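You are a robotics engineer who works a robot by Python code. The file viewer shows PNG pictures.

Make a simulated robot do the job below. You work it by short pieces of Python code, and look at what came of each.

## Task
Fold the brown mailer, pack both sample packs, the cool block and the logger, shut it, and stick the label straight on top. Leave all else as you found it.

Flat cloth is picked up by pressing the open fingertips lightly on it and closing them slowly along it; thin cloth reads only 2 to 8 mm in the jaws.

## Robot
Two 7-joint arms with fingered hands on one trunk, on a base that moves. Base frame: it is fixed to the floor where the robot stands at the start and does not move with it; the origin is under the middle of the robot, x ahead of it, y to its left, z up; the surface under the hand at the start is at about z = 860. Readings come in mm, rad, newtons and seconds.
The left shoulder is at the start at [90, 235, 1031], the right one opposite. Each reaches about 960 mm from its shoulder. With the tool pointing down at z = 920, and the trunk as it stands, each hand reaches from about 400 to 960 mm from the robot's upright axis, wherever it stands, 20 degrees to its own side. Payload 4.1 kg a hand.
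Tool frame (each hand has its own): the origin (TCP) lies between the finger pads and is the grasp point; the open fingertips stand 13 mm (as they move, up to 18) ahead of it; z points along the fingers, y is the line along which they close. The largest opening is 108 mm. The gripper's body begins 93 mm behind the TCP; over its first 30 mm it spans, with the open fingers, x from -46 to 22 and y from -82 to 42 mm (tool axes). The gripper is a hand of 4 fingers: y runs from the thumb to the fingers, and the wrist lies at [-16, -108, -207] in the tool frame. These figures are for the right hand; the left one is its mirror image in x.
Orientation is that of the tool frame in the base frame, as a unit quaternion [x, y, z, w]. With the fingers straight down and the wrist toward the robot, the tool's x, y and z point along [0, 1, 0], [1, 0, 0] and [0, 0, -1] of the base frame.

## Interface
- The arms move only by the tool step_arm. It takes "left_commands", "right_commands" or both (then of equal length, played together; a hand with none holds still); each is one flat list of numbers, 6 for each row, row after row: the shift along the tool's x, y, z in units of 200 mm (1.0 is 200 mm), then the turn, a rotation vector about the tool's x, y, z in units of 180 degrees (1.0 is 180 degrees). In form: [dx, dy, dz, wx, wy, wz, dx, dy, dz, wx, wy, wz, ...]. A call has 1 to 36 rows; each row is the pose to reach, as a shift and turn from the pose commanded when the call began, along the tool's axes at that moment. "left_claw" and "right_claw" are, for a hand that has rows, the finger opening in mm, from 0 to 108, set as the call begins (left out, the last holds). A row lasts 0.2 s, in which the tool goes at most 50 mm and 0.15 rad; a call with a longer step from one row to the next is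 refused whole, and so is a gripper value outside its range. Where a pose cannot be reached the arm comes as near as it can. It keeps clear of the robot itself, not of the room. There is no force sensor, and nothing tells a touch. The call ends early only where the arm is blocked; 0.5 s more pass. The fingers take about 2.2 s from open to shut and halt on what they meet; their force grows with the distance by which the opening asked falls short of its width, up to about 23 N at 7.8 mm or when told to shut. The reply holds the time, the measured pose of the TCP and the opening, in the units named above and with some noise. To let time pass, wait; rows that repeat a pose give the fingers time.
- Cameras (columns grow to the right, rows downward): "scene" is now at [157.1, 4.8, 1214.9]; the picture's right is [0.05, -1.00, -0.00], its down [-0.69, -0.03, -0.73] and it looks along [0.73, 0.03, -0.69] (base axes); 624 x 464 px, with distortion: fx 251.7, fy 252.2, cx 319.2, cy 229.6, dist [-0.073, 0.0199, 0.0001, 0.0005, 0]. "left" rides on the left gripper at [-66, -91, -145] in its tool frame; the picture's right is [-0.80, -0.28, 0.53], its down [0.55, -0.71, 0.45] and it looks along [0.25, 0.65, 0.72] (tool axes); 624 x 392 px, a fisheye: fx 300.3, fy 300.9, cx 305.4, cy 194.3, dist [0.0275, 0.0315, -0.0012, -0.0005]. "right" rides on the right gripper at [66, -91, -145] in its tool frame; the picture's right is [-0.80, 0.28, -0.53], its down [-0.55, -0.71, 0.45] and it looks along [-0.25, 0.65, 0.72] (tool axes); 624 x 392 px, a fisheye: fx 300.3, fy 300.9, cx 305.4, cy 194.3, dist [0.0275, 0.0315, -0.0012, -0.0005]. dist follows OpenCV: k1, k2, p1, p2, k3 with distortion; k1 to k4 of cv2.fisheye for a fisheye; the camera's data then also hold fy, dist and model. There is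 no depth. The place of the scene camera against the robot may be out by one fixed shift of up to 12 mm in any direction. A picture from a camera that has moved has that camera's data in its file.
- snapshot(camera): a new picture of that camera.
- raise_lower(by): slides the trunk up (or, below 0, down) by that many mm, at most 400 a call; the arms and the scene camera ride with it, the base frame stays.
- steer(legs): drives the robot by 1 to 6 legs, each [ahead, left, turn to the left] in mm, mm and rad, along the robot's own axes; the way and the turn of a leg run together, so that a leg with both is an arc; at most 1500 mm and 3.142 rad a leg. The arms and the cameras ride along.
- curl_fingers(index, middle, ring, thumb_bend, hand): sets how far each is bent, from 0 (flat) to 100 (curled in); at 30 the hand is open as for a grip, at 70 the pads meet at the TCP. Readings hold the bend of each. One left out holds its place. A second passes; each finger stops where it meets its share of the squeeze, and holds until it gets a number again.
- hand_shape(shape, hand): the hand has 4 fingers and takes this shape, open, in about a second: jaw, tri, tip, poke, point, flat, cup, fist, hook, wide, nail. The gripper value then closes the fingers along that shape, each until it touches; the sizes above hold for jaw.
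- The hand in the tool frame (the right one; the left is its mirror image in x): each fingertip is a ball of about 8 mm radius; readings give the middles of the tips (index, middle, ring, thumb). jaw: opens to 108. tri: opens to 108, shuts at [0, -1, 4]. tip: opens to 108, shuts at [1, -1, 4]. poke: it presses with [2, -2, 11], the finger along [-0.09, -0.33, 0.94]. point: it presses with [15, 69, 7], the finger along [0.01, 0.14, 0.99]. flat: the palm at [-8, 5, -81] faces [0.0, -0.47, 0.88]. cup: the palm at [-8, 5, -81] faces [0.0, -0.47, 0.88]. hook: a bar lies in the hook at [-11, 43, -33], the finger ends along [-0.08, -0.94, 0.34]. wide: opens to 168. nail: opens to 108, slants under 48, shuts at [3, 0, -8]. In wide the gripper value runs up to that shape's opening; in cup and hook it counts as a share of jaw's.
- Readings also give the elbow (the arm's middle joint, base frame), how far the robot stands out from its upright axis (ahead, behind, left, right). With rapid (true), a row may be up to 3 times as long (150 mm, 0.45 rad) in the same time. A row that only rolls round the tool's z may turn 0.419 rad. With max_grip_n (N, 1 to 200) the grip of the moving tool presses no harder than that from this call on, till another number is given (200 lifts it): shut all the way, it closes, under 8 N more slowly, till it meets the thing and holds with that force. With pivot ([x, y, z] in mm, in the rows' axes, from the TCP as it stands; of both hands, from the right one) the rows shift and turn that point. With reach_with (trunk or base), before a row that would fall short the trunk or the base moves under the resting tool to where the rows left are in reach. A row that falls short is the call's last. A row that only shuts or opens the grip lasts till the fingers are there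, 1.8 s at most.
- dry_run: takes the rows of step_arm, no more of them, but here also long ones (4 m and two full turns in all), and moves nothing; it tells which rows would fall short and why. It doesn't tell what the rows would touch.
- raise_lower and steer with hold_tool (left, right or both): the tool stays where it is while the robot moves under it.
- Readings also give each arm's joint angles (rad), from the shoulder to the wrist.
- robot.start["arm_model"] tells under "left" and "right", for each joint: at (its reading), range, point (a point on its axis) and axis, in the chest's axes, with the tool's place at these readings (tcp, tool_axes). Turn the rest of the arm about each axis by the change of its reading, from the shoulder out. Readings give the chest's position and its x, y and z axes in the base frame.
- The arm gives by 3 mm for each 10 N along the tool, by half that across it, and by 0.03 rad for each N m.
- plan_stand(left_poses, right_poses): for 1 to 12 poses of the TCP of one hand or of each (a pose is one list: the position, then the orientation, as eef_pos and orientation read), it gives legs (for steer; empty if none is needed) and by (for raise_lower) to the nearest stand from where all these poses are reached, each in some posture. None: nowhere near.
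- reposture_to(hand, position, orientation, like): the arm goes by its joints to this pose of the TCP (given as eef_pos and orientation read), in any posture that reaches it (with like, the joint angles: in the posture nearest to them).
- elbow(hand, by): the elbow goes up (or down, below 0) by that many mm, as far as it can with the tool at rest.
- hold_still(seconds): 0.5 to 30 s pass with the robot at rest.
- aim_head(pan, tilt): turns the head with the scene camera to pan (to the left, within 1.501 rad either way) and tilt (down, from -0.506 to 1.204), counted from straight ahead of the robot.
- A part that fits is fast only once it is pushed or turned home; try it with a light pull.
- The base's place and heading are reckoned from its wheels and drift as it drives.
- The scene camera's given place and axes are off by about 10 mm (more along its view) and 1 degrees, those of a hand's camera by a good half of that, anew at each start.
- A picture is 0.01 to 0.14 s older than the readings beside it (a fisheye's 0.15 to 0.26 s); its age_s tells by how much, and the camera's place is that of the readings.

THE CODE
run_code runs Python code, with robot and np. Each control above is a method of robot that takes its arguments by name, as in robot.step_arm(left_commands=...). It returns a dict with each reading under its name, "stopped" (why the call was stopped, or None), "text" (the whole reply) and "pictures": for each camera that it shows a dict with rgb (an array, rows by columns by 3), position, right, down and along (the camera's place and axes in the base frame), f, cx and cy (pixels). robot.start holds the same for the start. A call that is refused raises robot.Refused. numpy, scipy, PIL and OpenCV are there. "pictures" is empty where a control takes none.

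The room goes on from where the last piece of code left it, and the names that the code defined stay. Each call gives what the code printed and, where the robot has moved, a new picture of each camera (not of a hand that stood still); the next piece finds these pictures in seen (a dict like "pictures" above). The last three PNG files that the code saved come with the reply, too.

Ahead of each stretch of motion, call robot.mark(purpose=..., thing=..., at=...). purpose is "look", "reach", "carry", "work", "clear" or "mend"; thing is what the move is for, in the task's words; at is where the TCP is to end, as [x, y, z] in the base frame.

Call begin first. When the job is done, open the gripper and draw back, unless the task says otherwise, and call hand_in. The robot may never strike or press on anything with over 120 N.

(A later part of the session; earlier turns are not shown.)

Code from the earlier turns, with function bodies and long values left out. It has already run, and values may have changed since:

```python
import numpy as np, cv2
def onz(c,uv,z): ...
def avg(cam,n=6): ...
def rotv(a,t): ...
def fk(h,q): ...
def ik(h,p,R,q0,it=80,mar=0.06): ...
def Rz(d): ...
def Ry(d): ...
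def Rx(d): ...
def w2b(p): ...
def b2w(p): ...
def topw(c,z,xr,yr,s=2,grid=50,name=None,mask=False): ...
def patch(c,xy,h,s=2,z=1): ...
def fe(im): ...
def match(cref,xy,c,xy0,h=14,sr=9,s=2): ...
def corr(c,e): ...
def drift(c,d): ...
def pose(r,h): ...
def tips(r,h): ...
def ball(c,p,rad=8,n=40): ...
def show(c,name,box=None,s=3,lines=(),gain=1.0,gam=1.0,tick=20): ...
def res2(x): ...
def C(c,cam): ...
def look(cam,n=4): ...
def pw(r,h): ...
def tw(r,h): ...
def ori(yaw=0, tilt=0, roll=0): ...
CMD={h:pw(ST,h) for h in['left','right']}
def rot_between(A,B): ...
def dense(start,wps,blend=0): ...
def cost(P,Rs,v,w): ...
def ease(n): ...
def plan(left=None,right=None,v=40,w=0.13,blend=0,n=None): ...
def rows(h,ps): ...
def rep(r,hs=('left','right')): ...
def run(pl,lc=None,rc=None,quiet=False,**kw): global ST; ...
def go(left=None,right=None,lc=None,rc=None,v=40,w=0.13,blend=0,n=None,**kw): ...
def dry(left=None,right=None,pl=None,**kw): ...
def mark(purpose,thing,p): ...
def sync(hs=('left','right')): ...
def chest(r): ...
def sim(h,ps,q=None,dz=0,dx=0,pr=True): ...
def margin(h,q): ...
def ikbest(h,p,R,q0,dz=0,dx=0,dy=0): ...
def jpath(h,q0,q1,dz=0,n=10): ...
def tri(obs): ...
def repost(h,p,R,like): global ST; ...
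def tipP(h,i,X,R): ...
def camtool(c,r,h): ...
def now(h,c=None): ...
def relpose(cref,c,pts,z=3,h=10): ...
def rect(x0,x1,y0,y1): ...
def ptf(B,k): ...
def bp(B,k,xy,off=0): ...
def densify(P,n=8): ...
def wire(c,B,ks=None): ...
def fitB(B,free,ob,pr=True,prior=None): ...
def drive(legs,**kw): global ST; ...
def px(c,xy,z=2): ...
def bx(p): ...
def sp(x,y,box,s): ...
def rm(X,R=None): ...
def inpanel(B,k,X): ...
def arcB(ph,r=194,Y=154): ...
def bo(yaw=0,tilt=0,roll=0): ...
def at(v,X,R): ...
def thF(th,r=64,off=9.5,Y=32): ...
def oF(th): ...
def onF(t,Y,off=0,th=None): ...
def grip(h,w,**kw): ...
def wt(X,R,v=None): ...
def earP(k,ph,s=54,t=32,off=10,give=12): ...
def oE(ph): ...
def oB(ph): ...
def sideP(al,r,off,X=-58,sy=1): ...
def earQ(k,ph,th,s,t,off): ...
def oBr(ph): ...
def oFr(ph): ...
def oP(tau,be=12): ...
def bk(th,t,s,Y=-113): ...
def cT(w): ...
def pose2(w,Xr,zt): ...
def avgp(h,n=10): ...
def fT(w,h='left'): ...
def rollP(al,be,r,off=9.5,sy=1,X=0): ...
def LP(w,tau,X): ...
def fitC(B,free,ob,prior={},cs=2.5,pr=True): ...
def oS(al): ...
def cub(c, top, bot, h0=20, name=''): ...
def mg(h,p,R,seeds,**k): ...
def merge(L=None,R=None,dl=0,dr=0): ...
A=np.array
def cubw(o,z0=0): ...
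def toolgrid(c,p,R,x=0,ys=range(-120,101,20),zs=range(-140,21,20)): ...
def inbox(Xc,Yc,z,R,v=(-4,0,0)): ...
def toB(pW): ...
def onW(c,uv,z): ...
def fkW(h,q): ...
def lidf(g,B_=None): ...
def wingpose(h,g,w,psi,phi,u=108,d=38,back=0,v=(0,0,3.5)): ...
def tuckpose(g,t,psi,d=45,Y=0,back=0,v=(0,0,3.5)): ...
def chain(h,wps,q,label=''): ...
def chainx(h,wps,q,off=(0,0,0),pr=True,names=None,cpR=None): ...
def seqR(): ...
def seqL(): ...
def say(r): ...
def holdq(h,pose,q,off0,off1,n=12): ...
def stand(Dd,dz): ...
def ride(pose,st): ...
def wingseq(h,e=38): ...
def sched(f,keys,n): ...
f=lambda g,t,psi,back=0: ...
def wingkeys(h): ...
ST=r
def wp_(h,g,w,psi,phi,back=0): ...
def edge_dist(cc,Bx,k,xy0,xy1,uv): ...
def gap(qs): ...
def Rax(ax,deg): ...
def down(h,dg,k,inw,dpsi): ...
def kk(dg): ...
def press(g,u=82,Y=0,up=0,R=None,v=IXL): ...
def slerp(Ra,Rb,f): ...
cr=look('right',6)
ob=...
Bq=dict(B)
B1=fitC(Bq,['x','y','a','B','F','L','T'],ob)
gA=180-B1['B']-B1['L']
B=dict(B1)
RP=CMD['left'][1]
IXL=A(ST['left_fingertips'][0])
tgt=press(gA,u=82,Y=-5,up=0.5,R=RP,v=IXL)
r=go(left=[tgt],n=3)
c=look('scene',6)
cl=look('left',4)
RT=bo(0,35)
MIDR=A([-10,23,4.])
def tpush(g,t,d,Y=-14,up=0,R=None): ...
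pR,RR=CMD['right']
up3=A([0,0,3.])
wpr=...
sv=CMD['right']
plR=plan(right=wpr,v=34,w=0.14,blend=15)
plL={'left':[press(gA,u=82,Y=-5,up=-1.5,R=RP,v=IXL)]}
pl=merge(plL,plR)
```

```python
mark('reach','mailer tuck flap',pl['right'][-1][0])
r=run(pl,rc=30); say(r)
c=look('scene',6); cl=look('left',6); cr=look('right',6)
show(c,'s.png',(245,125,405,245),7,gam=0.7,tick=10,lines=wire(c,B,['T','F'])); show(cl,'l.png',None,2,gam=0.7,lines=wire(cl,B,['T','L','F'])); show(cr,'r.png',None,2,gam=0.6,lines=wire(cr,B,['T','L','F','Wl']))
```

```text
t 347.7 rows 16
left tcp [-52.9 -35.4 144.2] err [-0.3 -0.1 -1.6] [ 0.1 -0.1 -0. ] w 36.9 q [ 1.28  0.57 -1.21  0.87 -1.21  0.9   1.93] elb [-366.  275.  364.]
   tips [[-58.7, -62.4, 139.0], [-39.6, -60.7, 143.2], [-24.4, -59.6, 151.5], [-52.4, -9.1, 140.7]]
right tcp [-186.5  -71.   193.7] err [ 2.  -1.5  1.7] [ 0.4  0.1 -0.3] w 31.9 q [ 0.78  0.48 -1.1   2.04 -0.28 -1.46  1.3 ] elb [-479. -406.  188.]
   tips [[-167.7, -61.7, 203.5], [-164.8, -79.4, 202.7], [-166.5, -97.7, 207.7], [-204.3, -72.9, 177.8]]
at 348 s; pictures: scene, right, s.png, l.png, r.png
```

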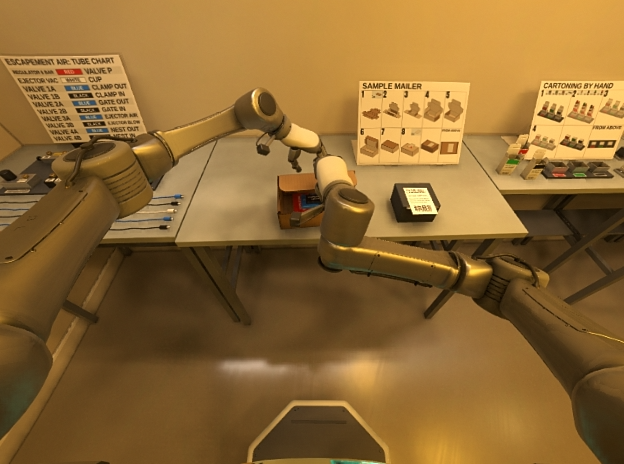

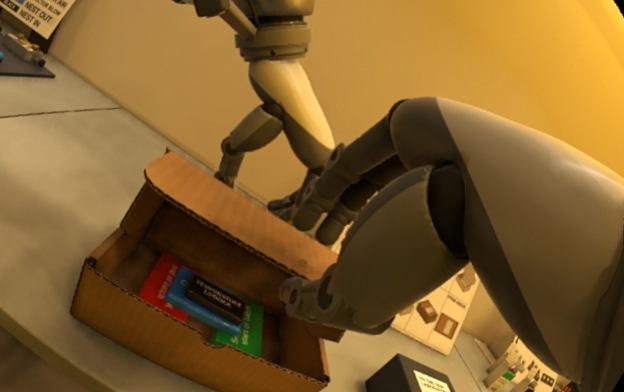

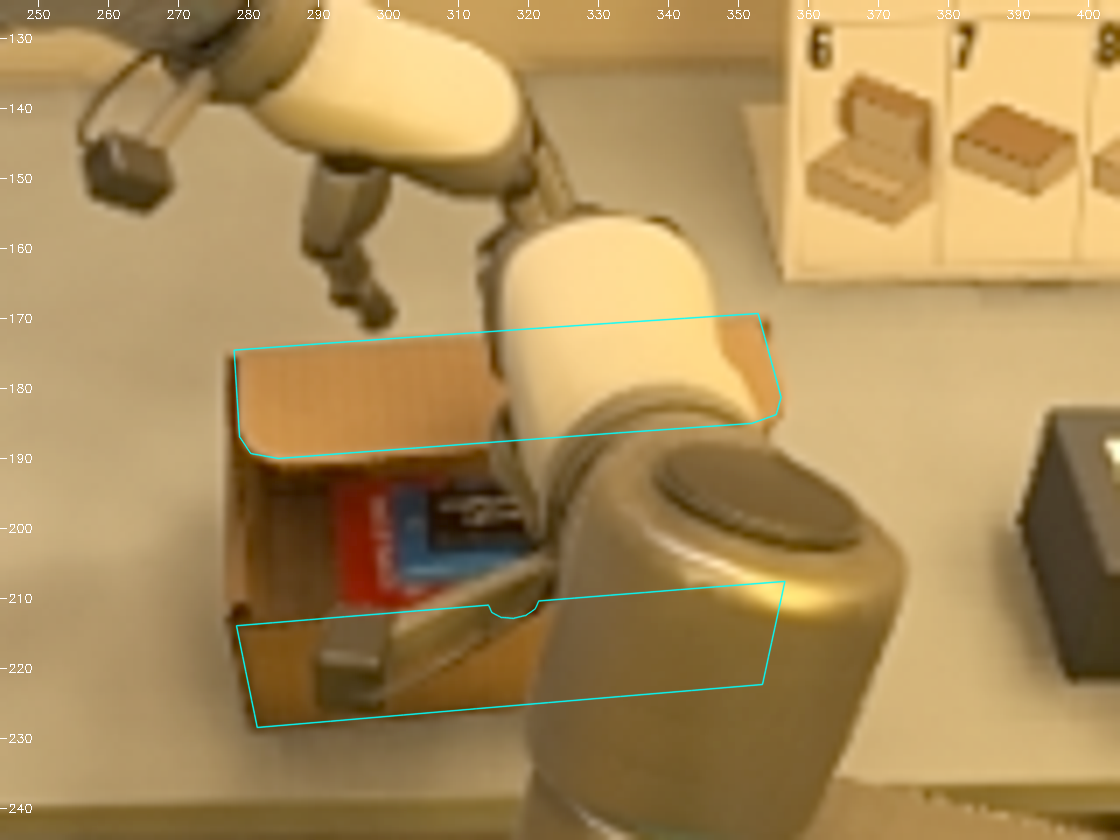

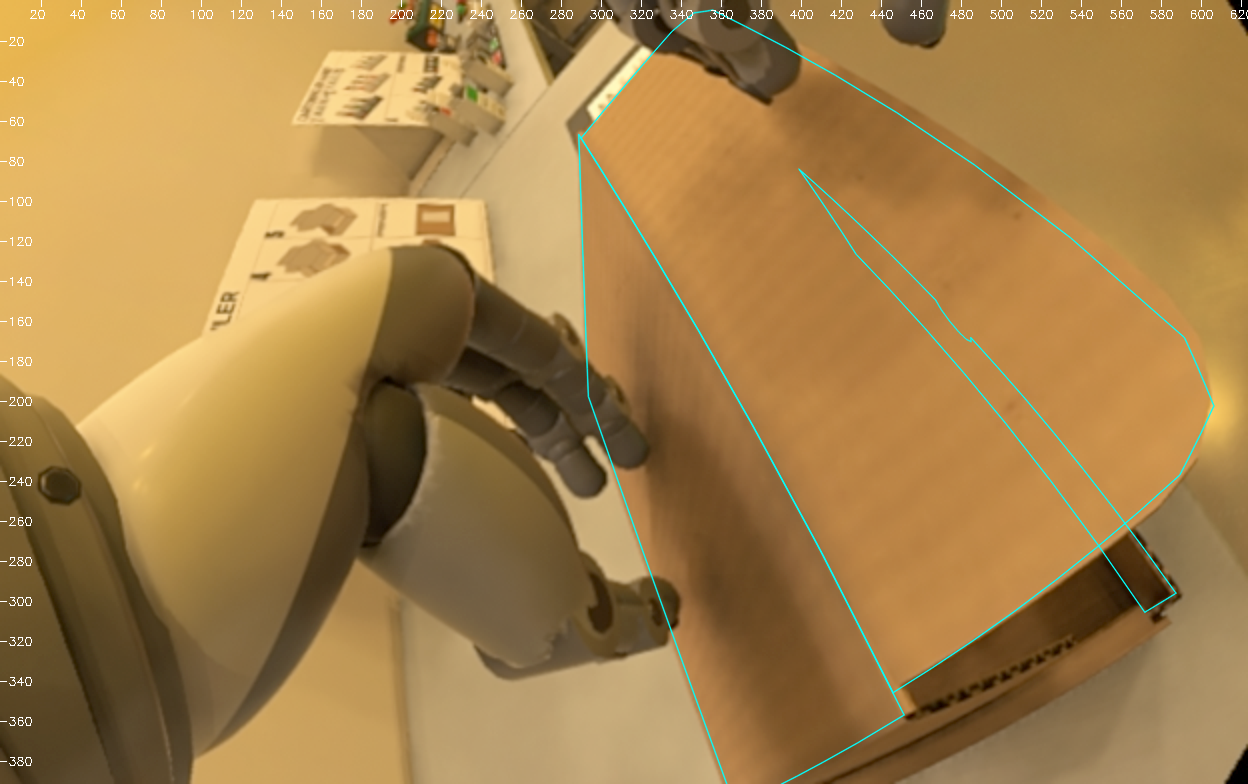

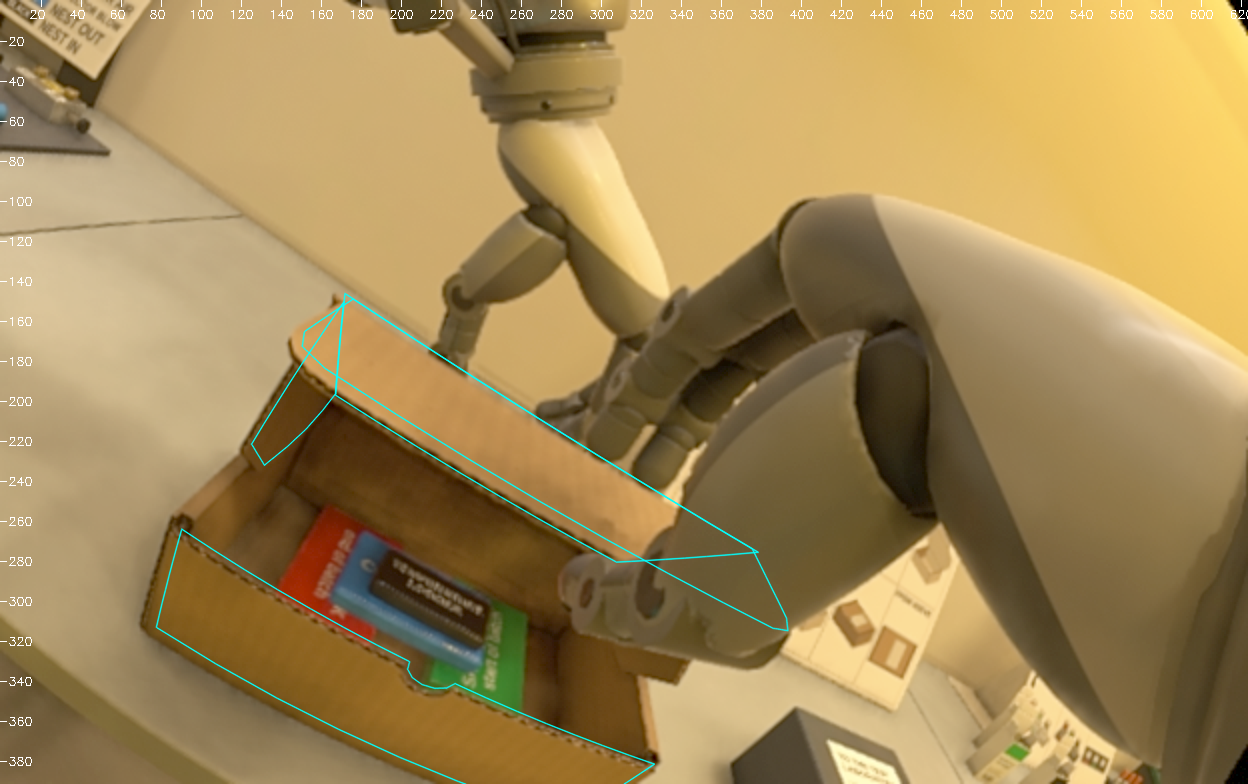

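```python
show(cr,'r.png',(260,280,380,392),9,gam=0.45,tick=10,lines=wire(cr,B,['Wr','Pr'])); show(cr,'r2.png',(260,280,380,392),9,gam=0.45,tick=10); show(cr,'r3.png',(60,135,200,290),7,gam=0.45,tick=10)
```

```text
at 348 s; pictures: r.png, r2.png, r3.png
```

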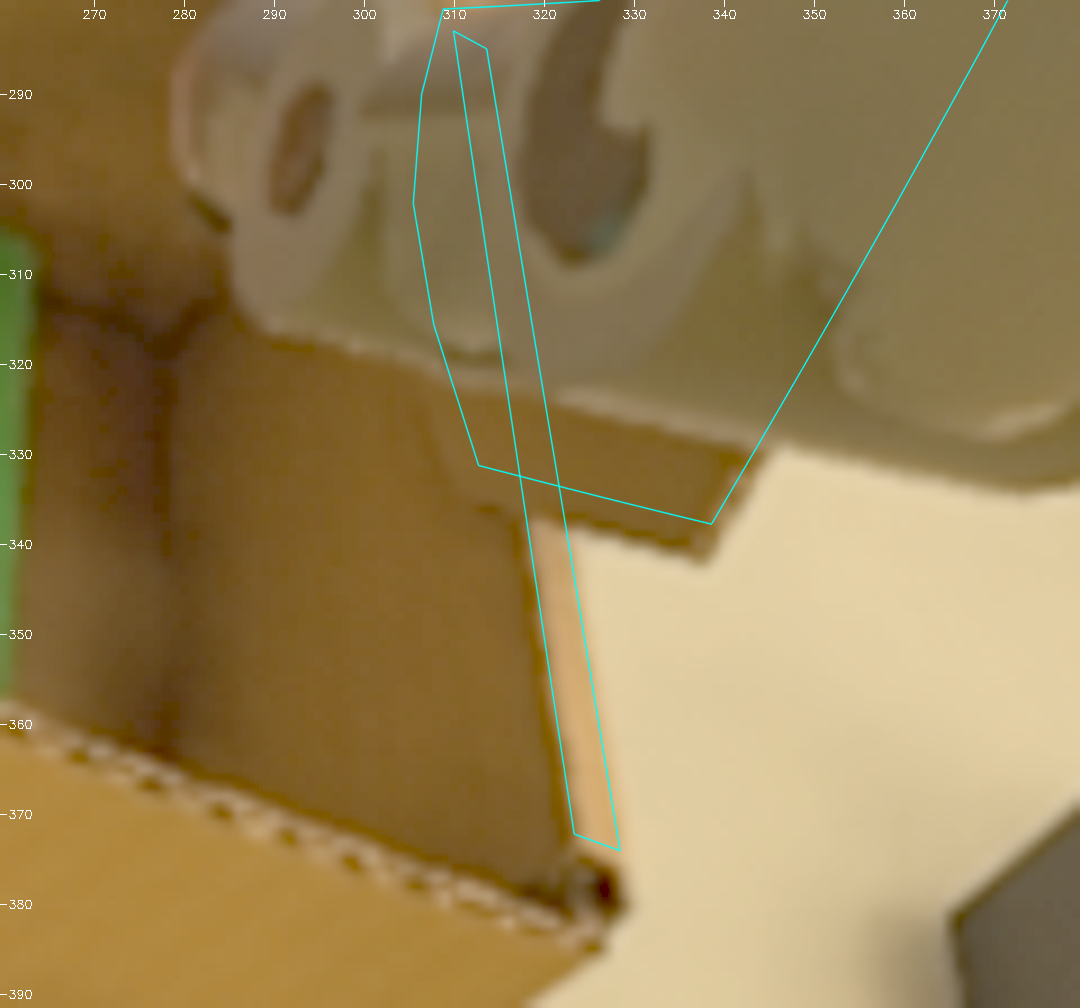

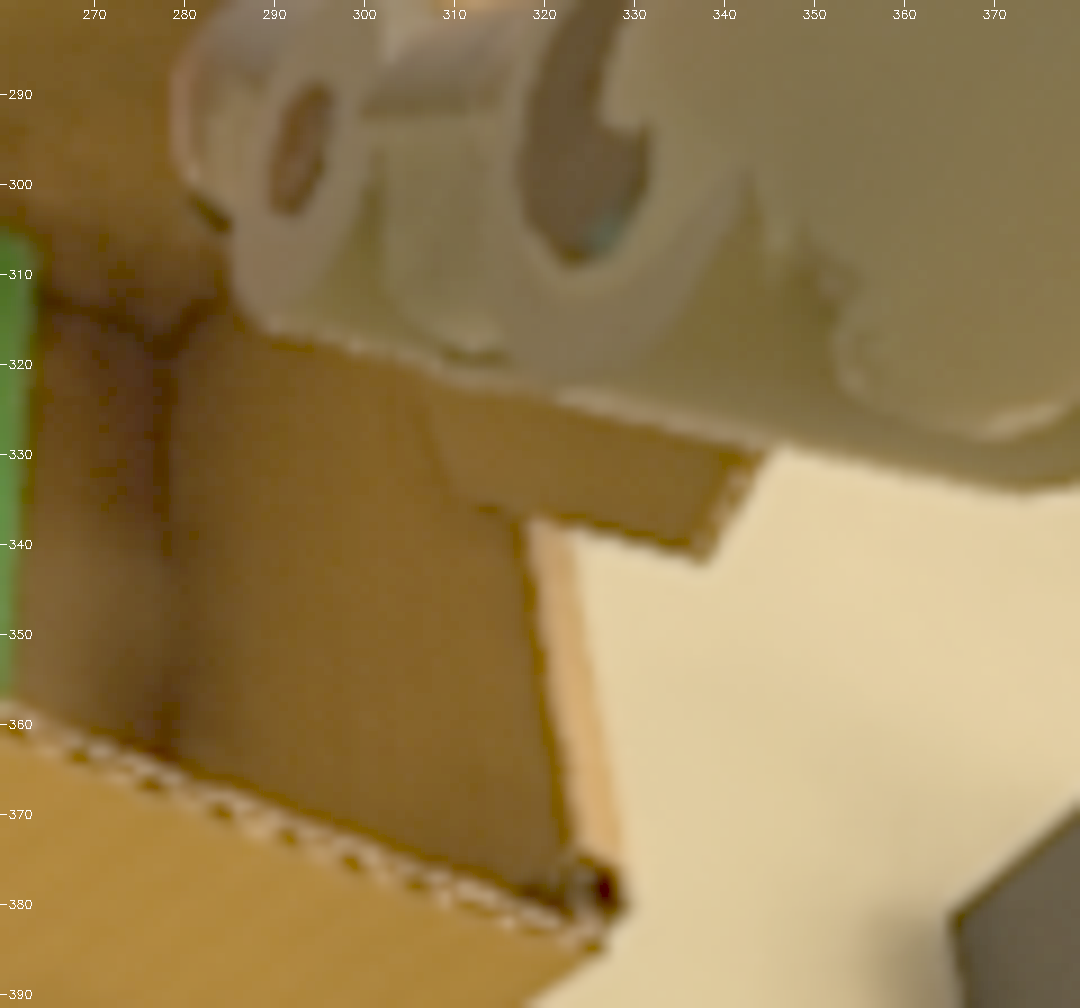

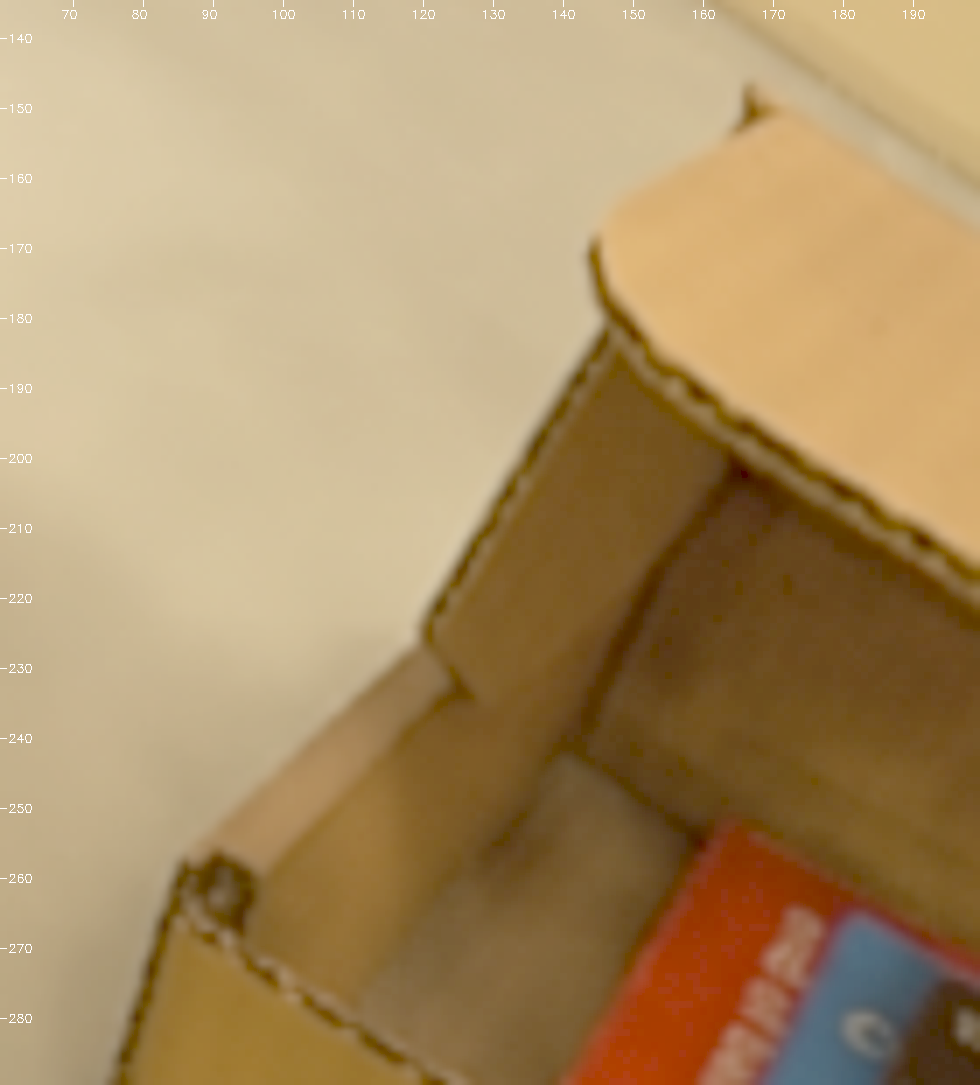

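```python
BR=A([-2,1.5,-1.7])
def both(keys,n):
    K=A(keys,float); s=np.linspace(0,len(K)-1,n+1)[1:]; out={'left':[],'right':[]}
    for x in s:
        g,t,d,up=[np.interp(x,range(len(K)),K[:,j]) for j in range(4)]
        out['left'].append(press(g,u=82-0.14*(41.6-g),Y=-5,up=-1,R=RP,v=IXL))
        p,R=tpush(g,t,d,up=up); out['right'].append((p+BR,R))
    return out
pl=both([(41.3,41,55,14),(41.3,43,55,0),(40.5,62,51.5,0),(38.5,81,48,0),(35.5,98,45,0),(31.5,104,44,0)],10)
for a,b in zip(pl['left'],pl['right']): print(toB(a[0]).round(),toB(b[0]+b[1]@MIDR).round(),toB(b[0]+b[1]@A([-2,-23,3])).round())
dry(pl=pl)
mark('work','mailer tuck flap',pl['right'][-1][0])
r=run(pl); say(r)
Bq=dict(B); Bq.update(L=180-B['B']-31.5,T=102)
c=look('scene',6); cl=look('left',6); cr=look('right',6)
show(c,'s.png',(245,125,405,245),7,gam=0.7,tick=10,lines=wire(c,Bq,['T','F'])); show(cl,'l.png',None,2,gam=0.7,lines=wire(cl,Bq,['T','L','F'])); show(cr,'r.png',None,2,gam=0.6,lines=wire(cr,Bq,['T','F']))
```

```text
[ 27.  20. 146.] [-93. -12. 191.] [-131.   -4.  166.]
[ 27.  20. 146.] [-93. -12. 183.] [-132.   -4.  158.]
[ 26.  20. 145.] [-93. -12. 173.] [-131.   -4.  148.]
[ 26.  20. 145.] [-91. -12. 164.] [-129.   -4.  138.]
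[ 25.  20. 144.] [-88. -12. 154.] [-127.   -4.  128.]
[ 24.  20. 143.] [-84. -12. 144.] [-123.   -4.  119.]
[ 23.  20. 141.] [-81. -12. 136.] [-119.   -4.  110.]
[ 22.  20. 139.] [-77. -12. 128.] [-115.   -4.  103.]
[ 20.  20. 137.] [-76. -12. 122.] [-114.   -4.   96.]
[ 18.  20. 135.] [-75. -12. 116.] [-114.   -4.   90.]
10 every row is in reach
left fingertips at the last pose, as now bent (base frame): [[525.0, 254.0, 989.0], [543.0, 258.0, 994.0], [558.0, 262.0, 1002.0], [522.0, 307.0, 992.0]]
right fingertips at the last pose, as now bent (base frame): [[440.0, 242.0, 978.0], [445.0, 225.0, 978.0], [448.0, 207.0, 981.0], [406.0, 224.0, 953.0]]
t 350.1 rows 10
left tcp [-62.3 -36.9 135.2] err [-1.5 -1.   0.5] [ 0.1 -0.3  0.1] w 36.0 q [ 1.27  0.58 -1.22  0.92 -1.23  0.88  1.96] elb [-369.  282.  358.]
   tips [[-67.0, -62.4, 128.9], [-49.0, -62.2, 134.3], [-33.8, -61.1, 142.6], [-61.9, -10.6, 131.7]]
right tcp [-174.6  -68.5  107.4] err [-0.8 -1.7  1.5] [ 0.4  0.  -0.1] w 29.3 q [ 0.7   0.46 -1.18  1.84 -0.42 -1.28  1.44] elb [-511. -405.  164.]
   tips [[-156.3, -59.2, 116.3], [-152.2, -76.9, 116.3], [-154.5, -95.2, 121.4], [-192.4, -70.5, 91.5]]
at 350 s; pictures: scene, right, left, s.png, l.png, r.png
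```

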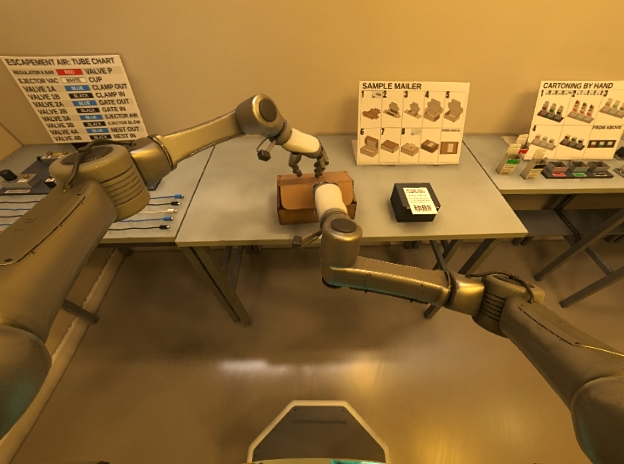

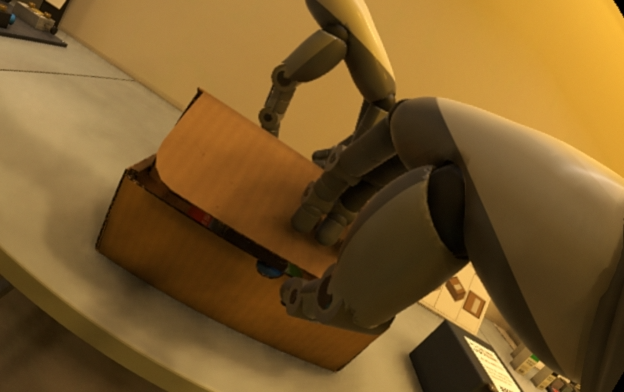

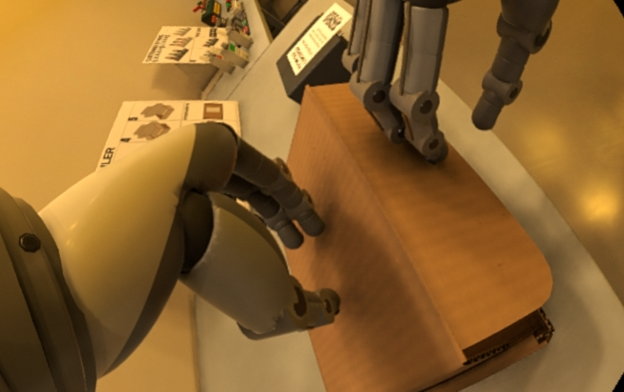

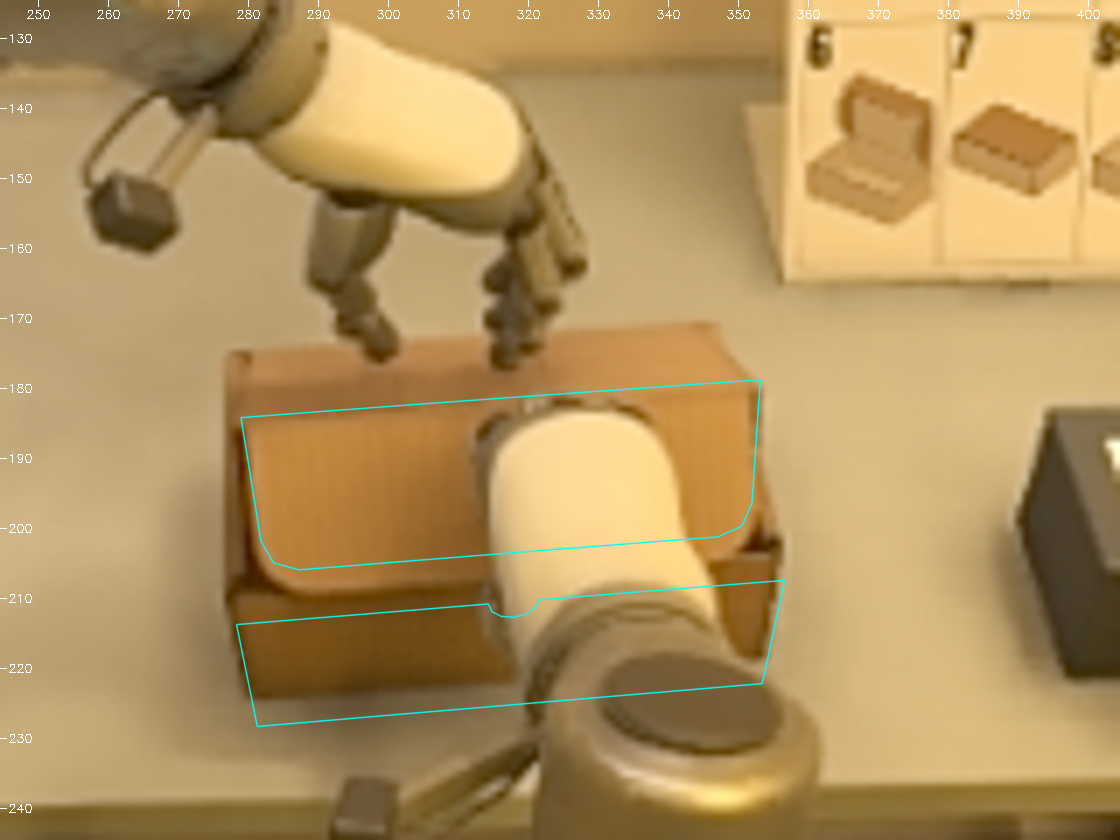

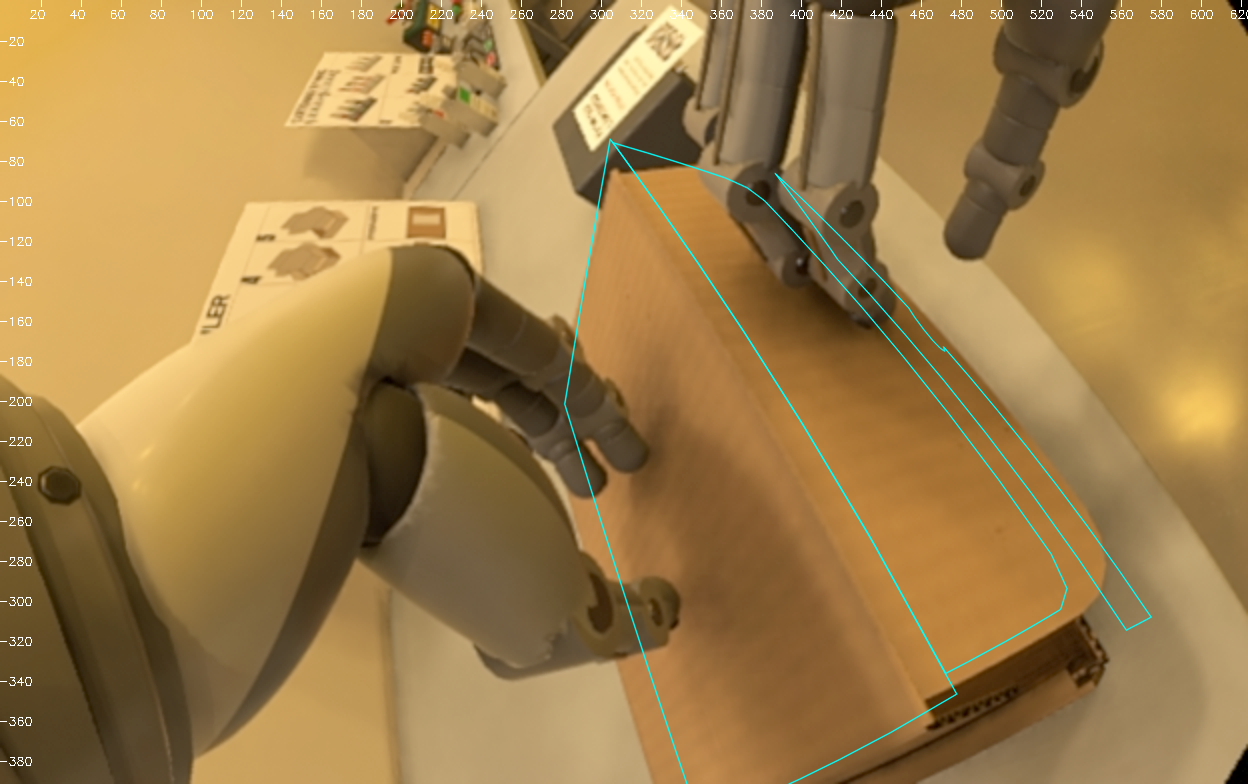

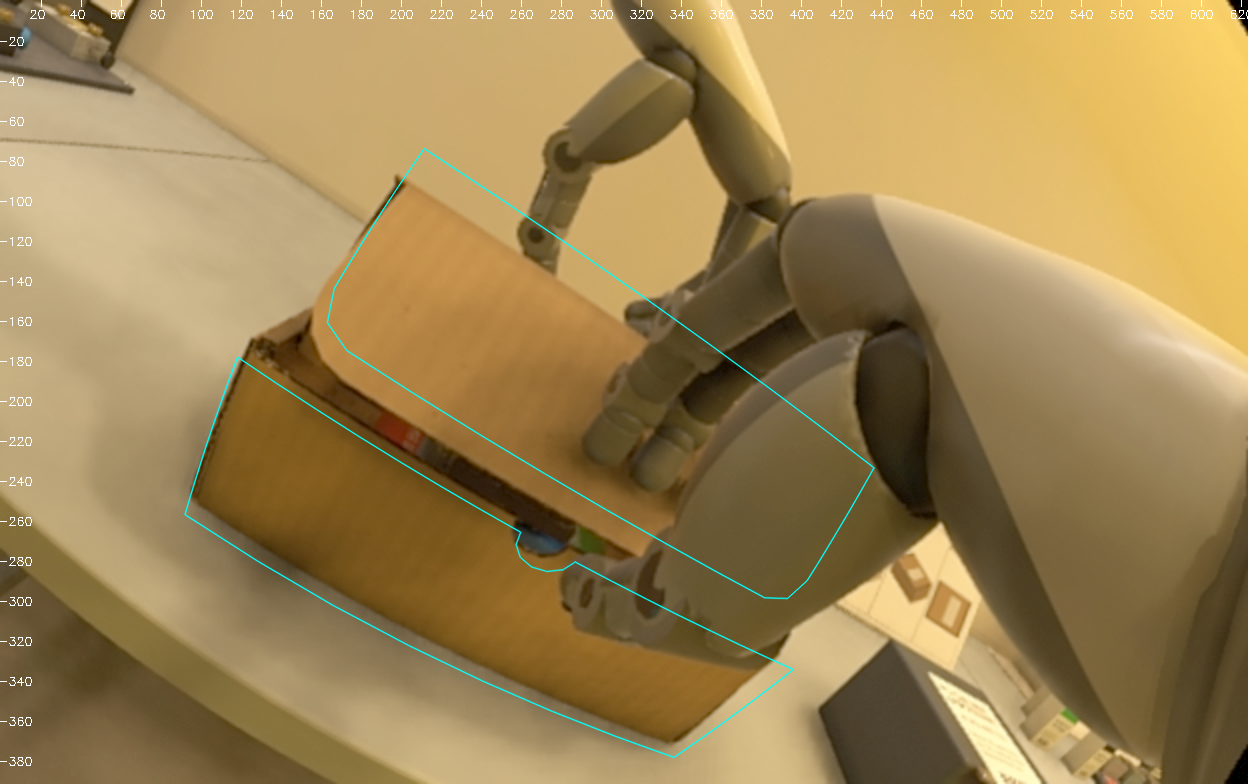

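```python
show(c,'s.png',(265,155,375,235),10,gam=0.7,tick=5); show(cl,'l.png',(430,260,590,392),7,gam=0.6,tick=10); show(cr,'r.png',(80,75,320,290),5,gam=0.55,tick=10)
```

```text
at 350 s; pictures: s.png, l.png, r.png
```

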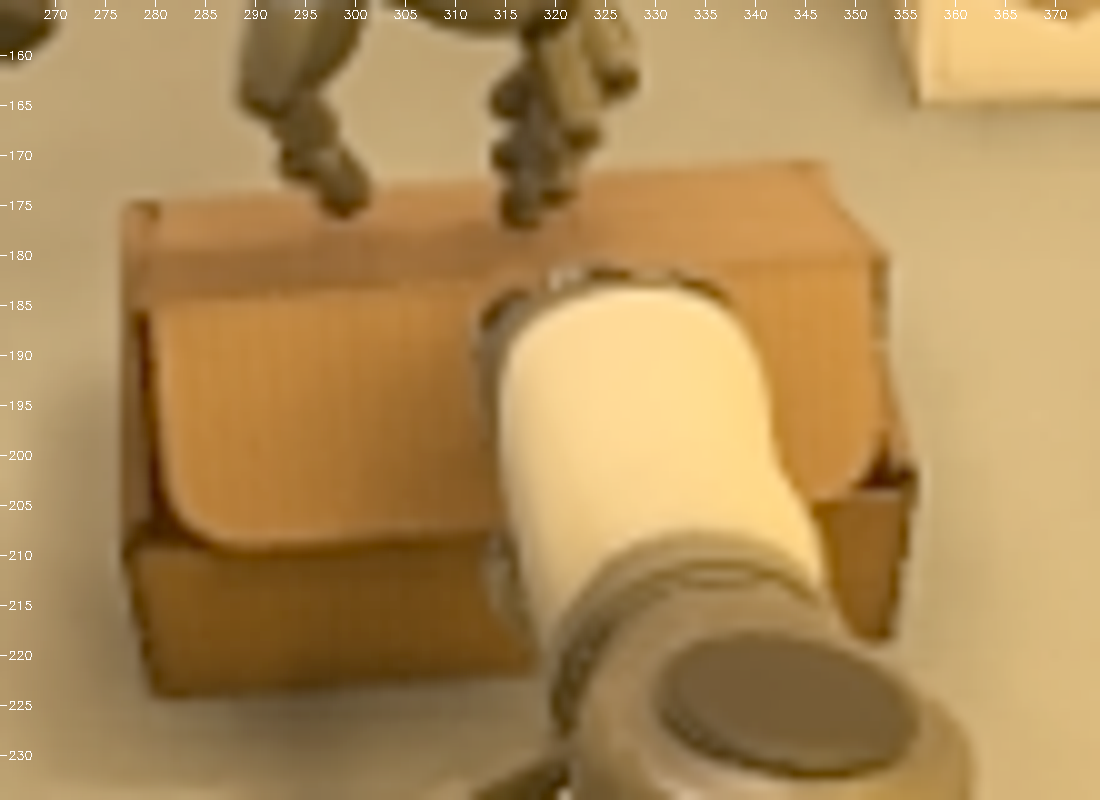

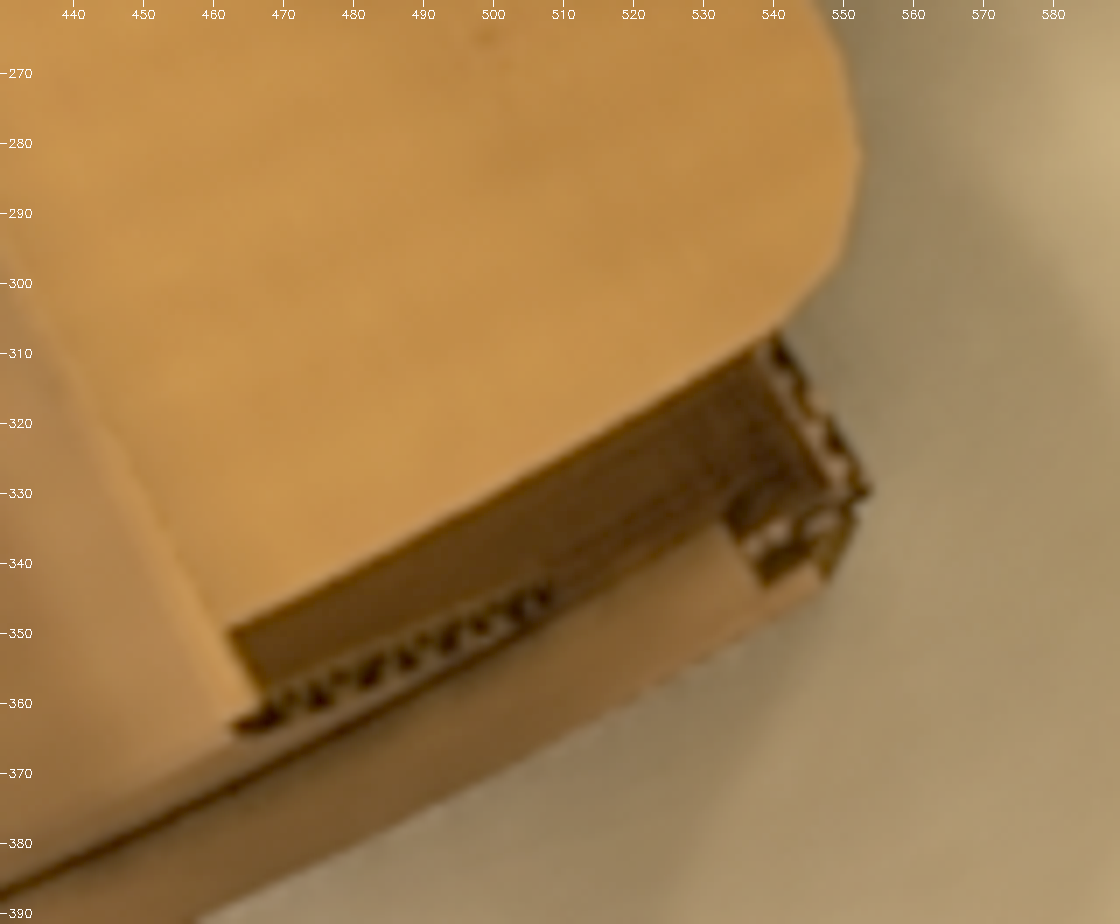

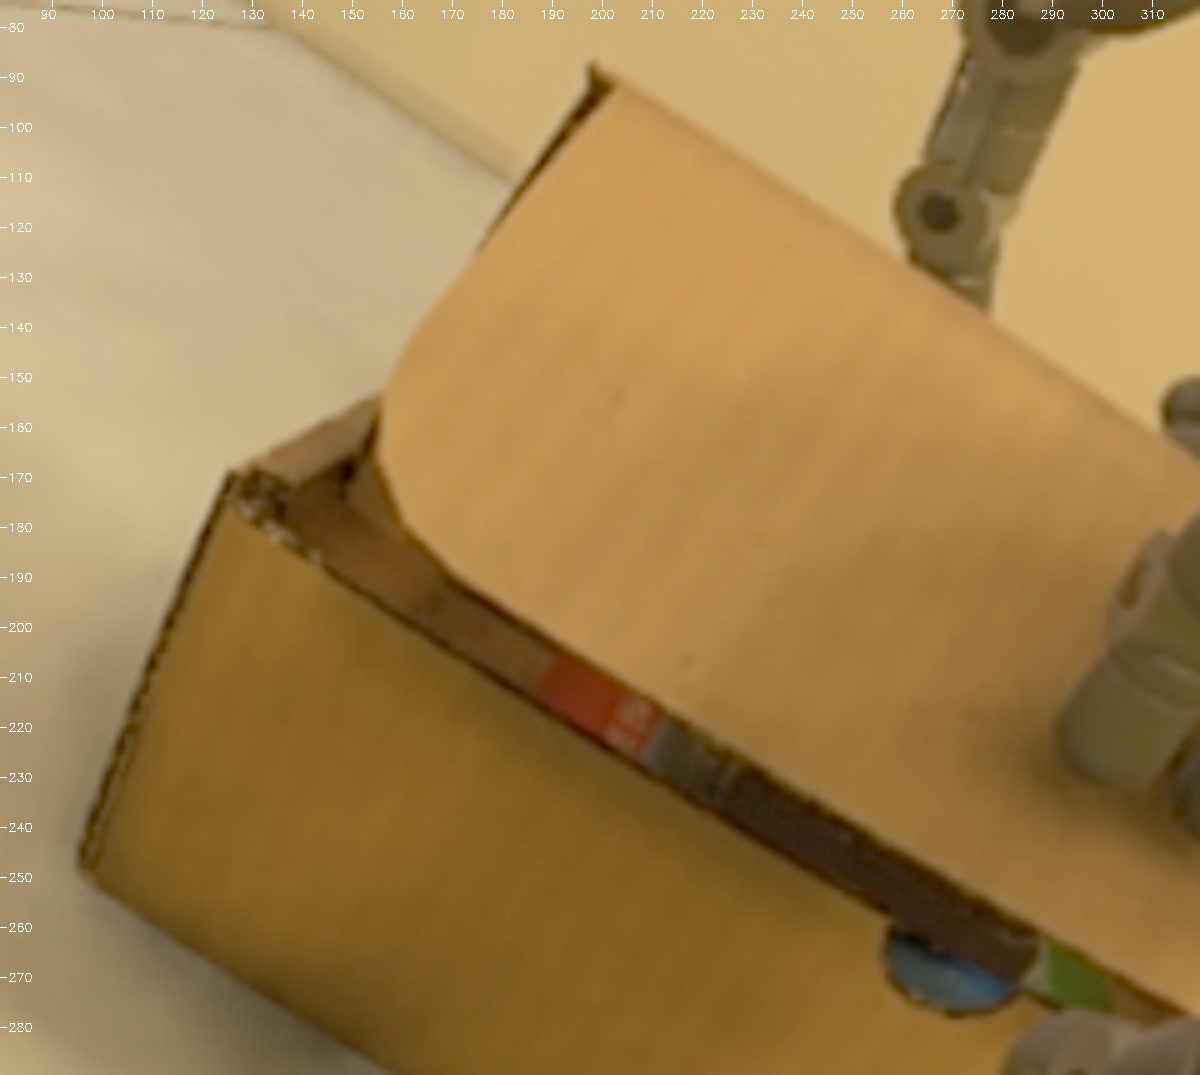

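```python
ob=[(c,'base',(-79,119),(280,224)),(c,'base',(-79,-119),(353.7,218.3)),(c,'T',(370,87),(287,209.4)),(c,'L',(303,107),(278,185)),(c,'L',(303,-107),(353,180.2)),(c,'L',(154,-107),(347,170.6)),(c,'L',(154,107),(280.3,174.8)),(c,'F',(-152.5,-114.7),(355.5,203.2)),
(cl,'L',(303,107),(465,361)),(cl,'L',(303,-107),(305.5,85)),(cl,'Pl',(-75.5,196.6),(535,338.5)),(cl,'F',(-152.5,114.7),(552,331.5)),(cl,'T',(370,87),(552.5,282)),(cl,'T',(356,101),(540,306)),
(cr,'L',(303,107),(198,88)),(cr,'F',(-152.5,114.7),(127,176)),(cr,'base',(-79,119),(96,249)),(cr,'base',(-79,-119),(335,371)),(cr,'F',(-142,0),(268,276.5)),(cr,'T',(370,87),(169,189.5)),(cr,'T',(366,97),(157,173))]
Bq.update(x=-62,T=85,L=62)
B1=fitC(Bq,['x','y','a','B','F','L','T'],ob); gB=180-B1['B']-B1['L']; print(gB)
B=dict(B1)
print([np.round(inpanel(B,'T',t),1).tolist() for t in tw(ST,'right')],[np.round(inpanel(B,'L',t),1).tolist() for t in tw(ST,'left')])
print([toB(t).round().tolist() for t in tw(ST,'right')],[toB(t).round().tolist() for t in tw(ST,'left')])
print(toB(bp(B,'T',(303,0))),toB(bp(B,'T',(370,0))),toB(bp(B,'F',(-152.5,50))),toB(lidf(gB)[0]))
```

```text
{'x': -62.1, 'y': -55.6, 'a': 4.4, 'B': 92.1, 'F': 83.0, 'L': 61.2, 'T': 82.1} z 1.8 cam [('scene', array([-0.8,  0.3, -0.2])), ('left', array([-1.2, -2.7, -2.2])), ('right', array([2.2, 2.2, 1.9]))] res [ -0.2   0.9   0.1   0.3   0.4  -1.1  -0.1   0.3   0.5  -0.5  -3.4  -0.2  -0.    0.1   0.    0.4   1.3   2.2   0.4   0.    0.1   3.3   0.1  -0.9 -14.   -8.5  -0.6  -0.4
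   2.5   0.8   1.6   0.5   0.1   0.5   3.3   0.4  -1.4  -1.2  -2.8  -2.1  -0.8   0. ]
26.689358784419333
[[347.2, 3.6, -12.3], [345.7, -14.3, -10.1], [343.5, -32.5, -16.0], [388.6, -4.9, -28.5]] [[247.6, -6.4, -9.0], [234.0, -7.6, -21.9], [224.1, -7.7, -36.2], [240.8, 44.8, -15.6]]
[[-94.0, 4.0, 116.0], [-91.0, -14.0, 116.0], [-95.0, -32.0, 121.0], [-131.0, -5.0, 91.0]] [[-5.0, -6.0, 129.0], [13.0, -8.0, 134.0], [28.0, -8.0, 143.0], [4.0, 45.0, 132.0]]
[-58.92  -0.   145.67] [-97.01   0.    90.55] [-86.14  50.    76.74] [74.2   0.   78.75]
at 350 s; pictures: none, as the robot has not moved
```

```python
Hh,eu,ni,ey=lidf(gB); eX=np.cross(ey,A([0,0,1.]))
RS=Rax(ey,-32)@bo(-90); print(RS.round(2))
IXL=A([-9,25.5,4.3])
def tipL(Xb,R): return bx(Xb)-R@IXL,R
print(bx((0,0,0)),B['z'])
wpl=[tipL((5,-3,140),slerp(RP,RS,0.15)),tipL((60,8,118),slerp(RP,RS,0.7)),tipL((94,12,98),RS),tipL((91,12,76),RS)]
plL=plan(left=wpl,v=24,w=0.1,blend=8)
for p,R in plL['left']:
    print([np.round(inpanel(B,'L',p+R@A(v)),0).tolist() for v in (IXL,(2,-26,3),(-25,20,-70),(-66,-91,-145))])
dry(pl=plL); sim('left',plL['left'],A(ST['left_joint angles']))
```

```text
[[ 0.85  0.08  0.53]
 [ 0.06 -1.    0.04]
 [ 0.53 -0.   -0.85]]
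[-62.12 -55.58   0.  ] 1.8
[[243.0, -4.0, -20.0], [236.0, 48.0, -28.0], [306.0, 3.0, -64.0], [386.0, 115.0, -89.0]]
[[223.0, 1.0, -25.0], [216.0, 52.0, -34.0], [288.0, 7.0, -65.0], [370.0, 119.0, -85.0]]
[[202.0, 5.0, -27.0], [195.0, 56.0, -36.0], [269.0, 11.0, -62.0], [352.0, 123.0, -78.0]]
[[180.0, 8.0, -28.0], [174.0, 60.0, -38.0], [249.0, 14.0, -59.0], [334.0, 126.0, -70.0]]
[[158.0, 11.0, -27.0], [153.0, 62.0, -37.0], [229.0, 16.0, -54.0], [314.0, 127.0, -61.0]]
[[142.0, 12.0, -16.0], [137.0, 64.0, -26.0], [213.0, 18.0, -41.0], [299.0, 128.0, -45.0]]
[[138.0, 12.0, -5.0], [133.0, 64.0, -15.0], [210.0, 18.0, -30.0], [295.0, 128.0, -34.0]]
7 every row is in reach
left fingertips at the last pose, as now bent (base frame): [[615.0, 297.0, 936.0], [629.0, 300.0, 946.0], [641.0, 303.0, 959.0], [609.0, 348.0, 943.0]]
left worst 0.2 q [ 1.19  0.42 -1.12  0.57 -1.21  0.68  1.49] elbow [-369.  233.  314.]
at 350 s; pictures: scene
```

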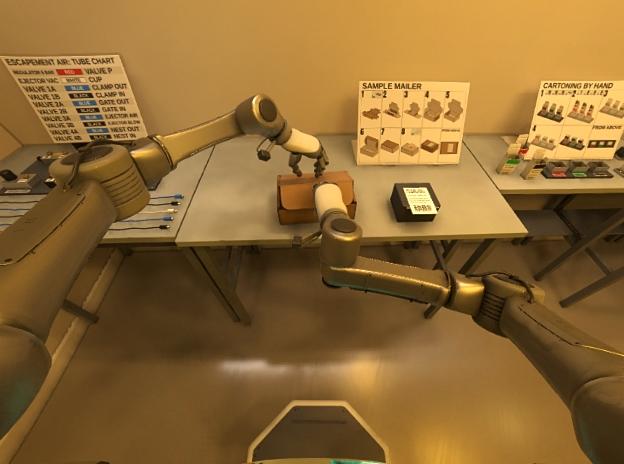

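```python
cs=look('scene',4); cl=look('left',3); cr=look('right',3)
show(cs,'s.png',(170,130,470,400),3.5,lines=wire(cs,B,['L','T','F']))
show(cl,'l.png',None,2,lines=wire(cl,B,['L','T','F']))
show(cr,'r.png',None,2,lines=wire(cr,B,['L','T','F']))
```

```text
at 350 s; pictures: s.png, l.png, r.png
```

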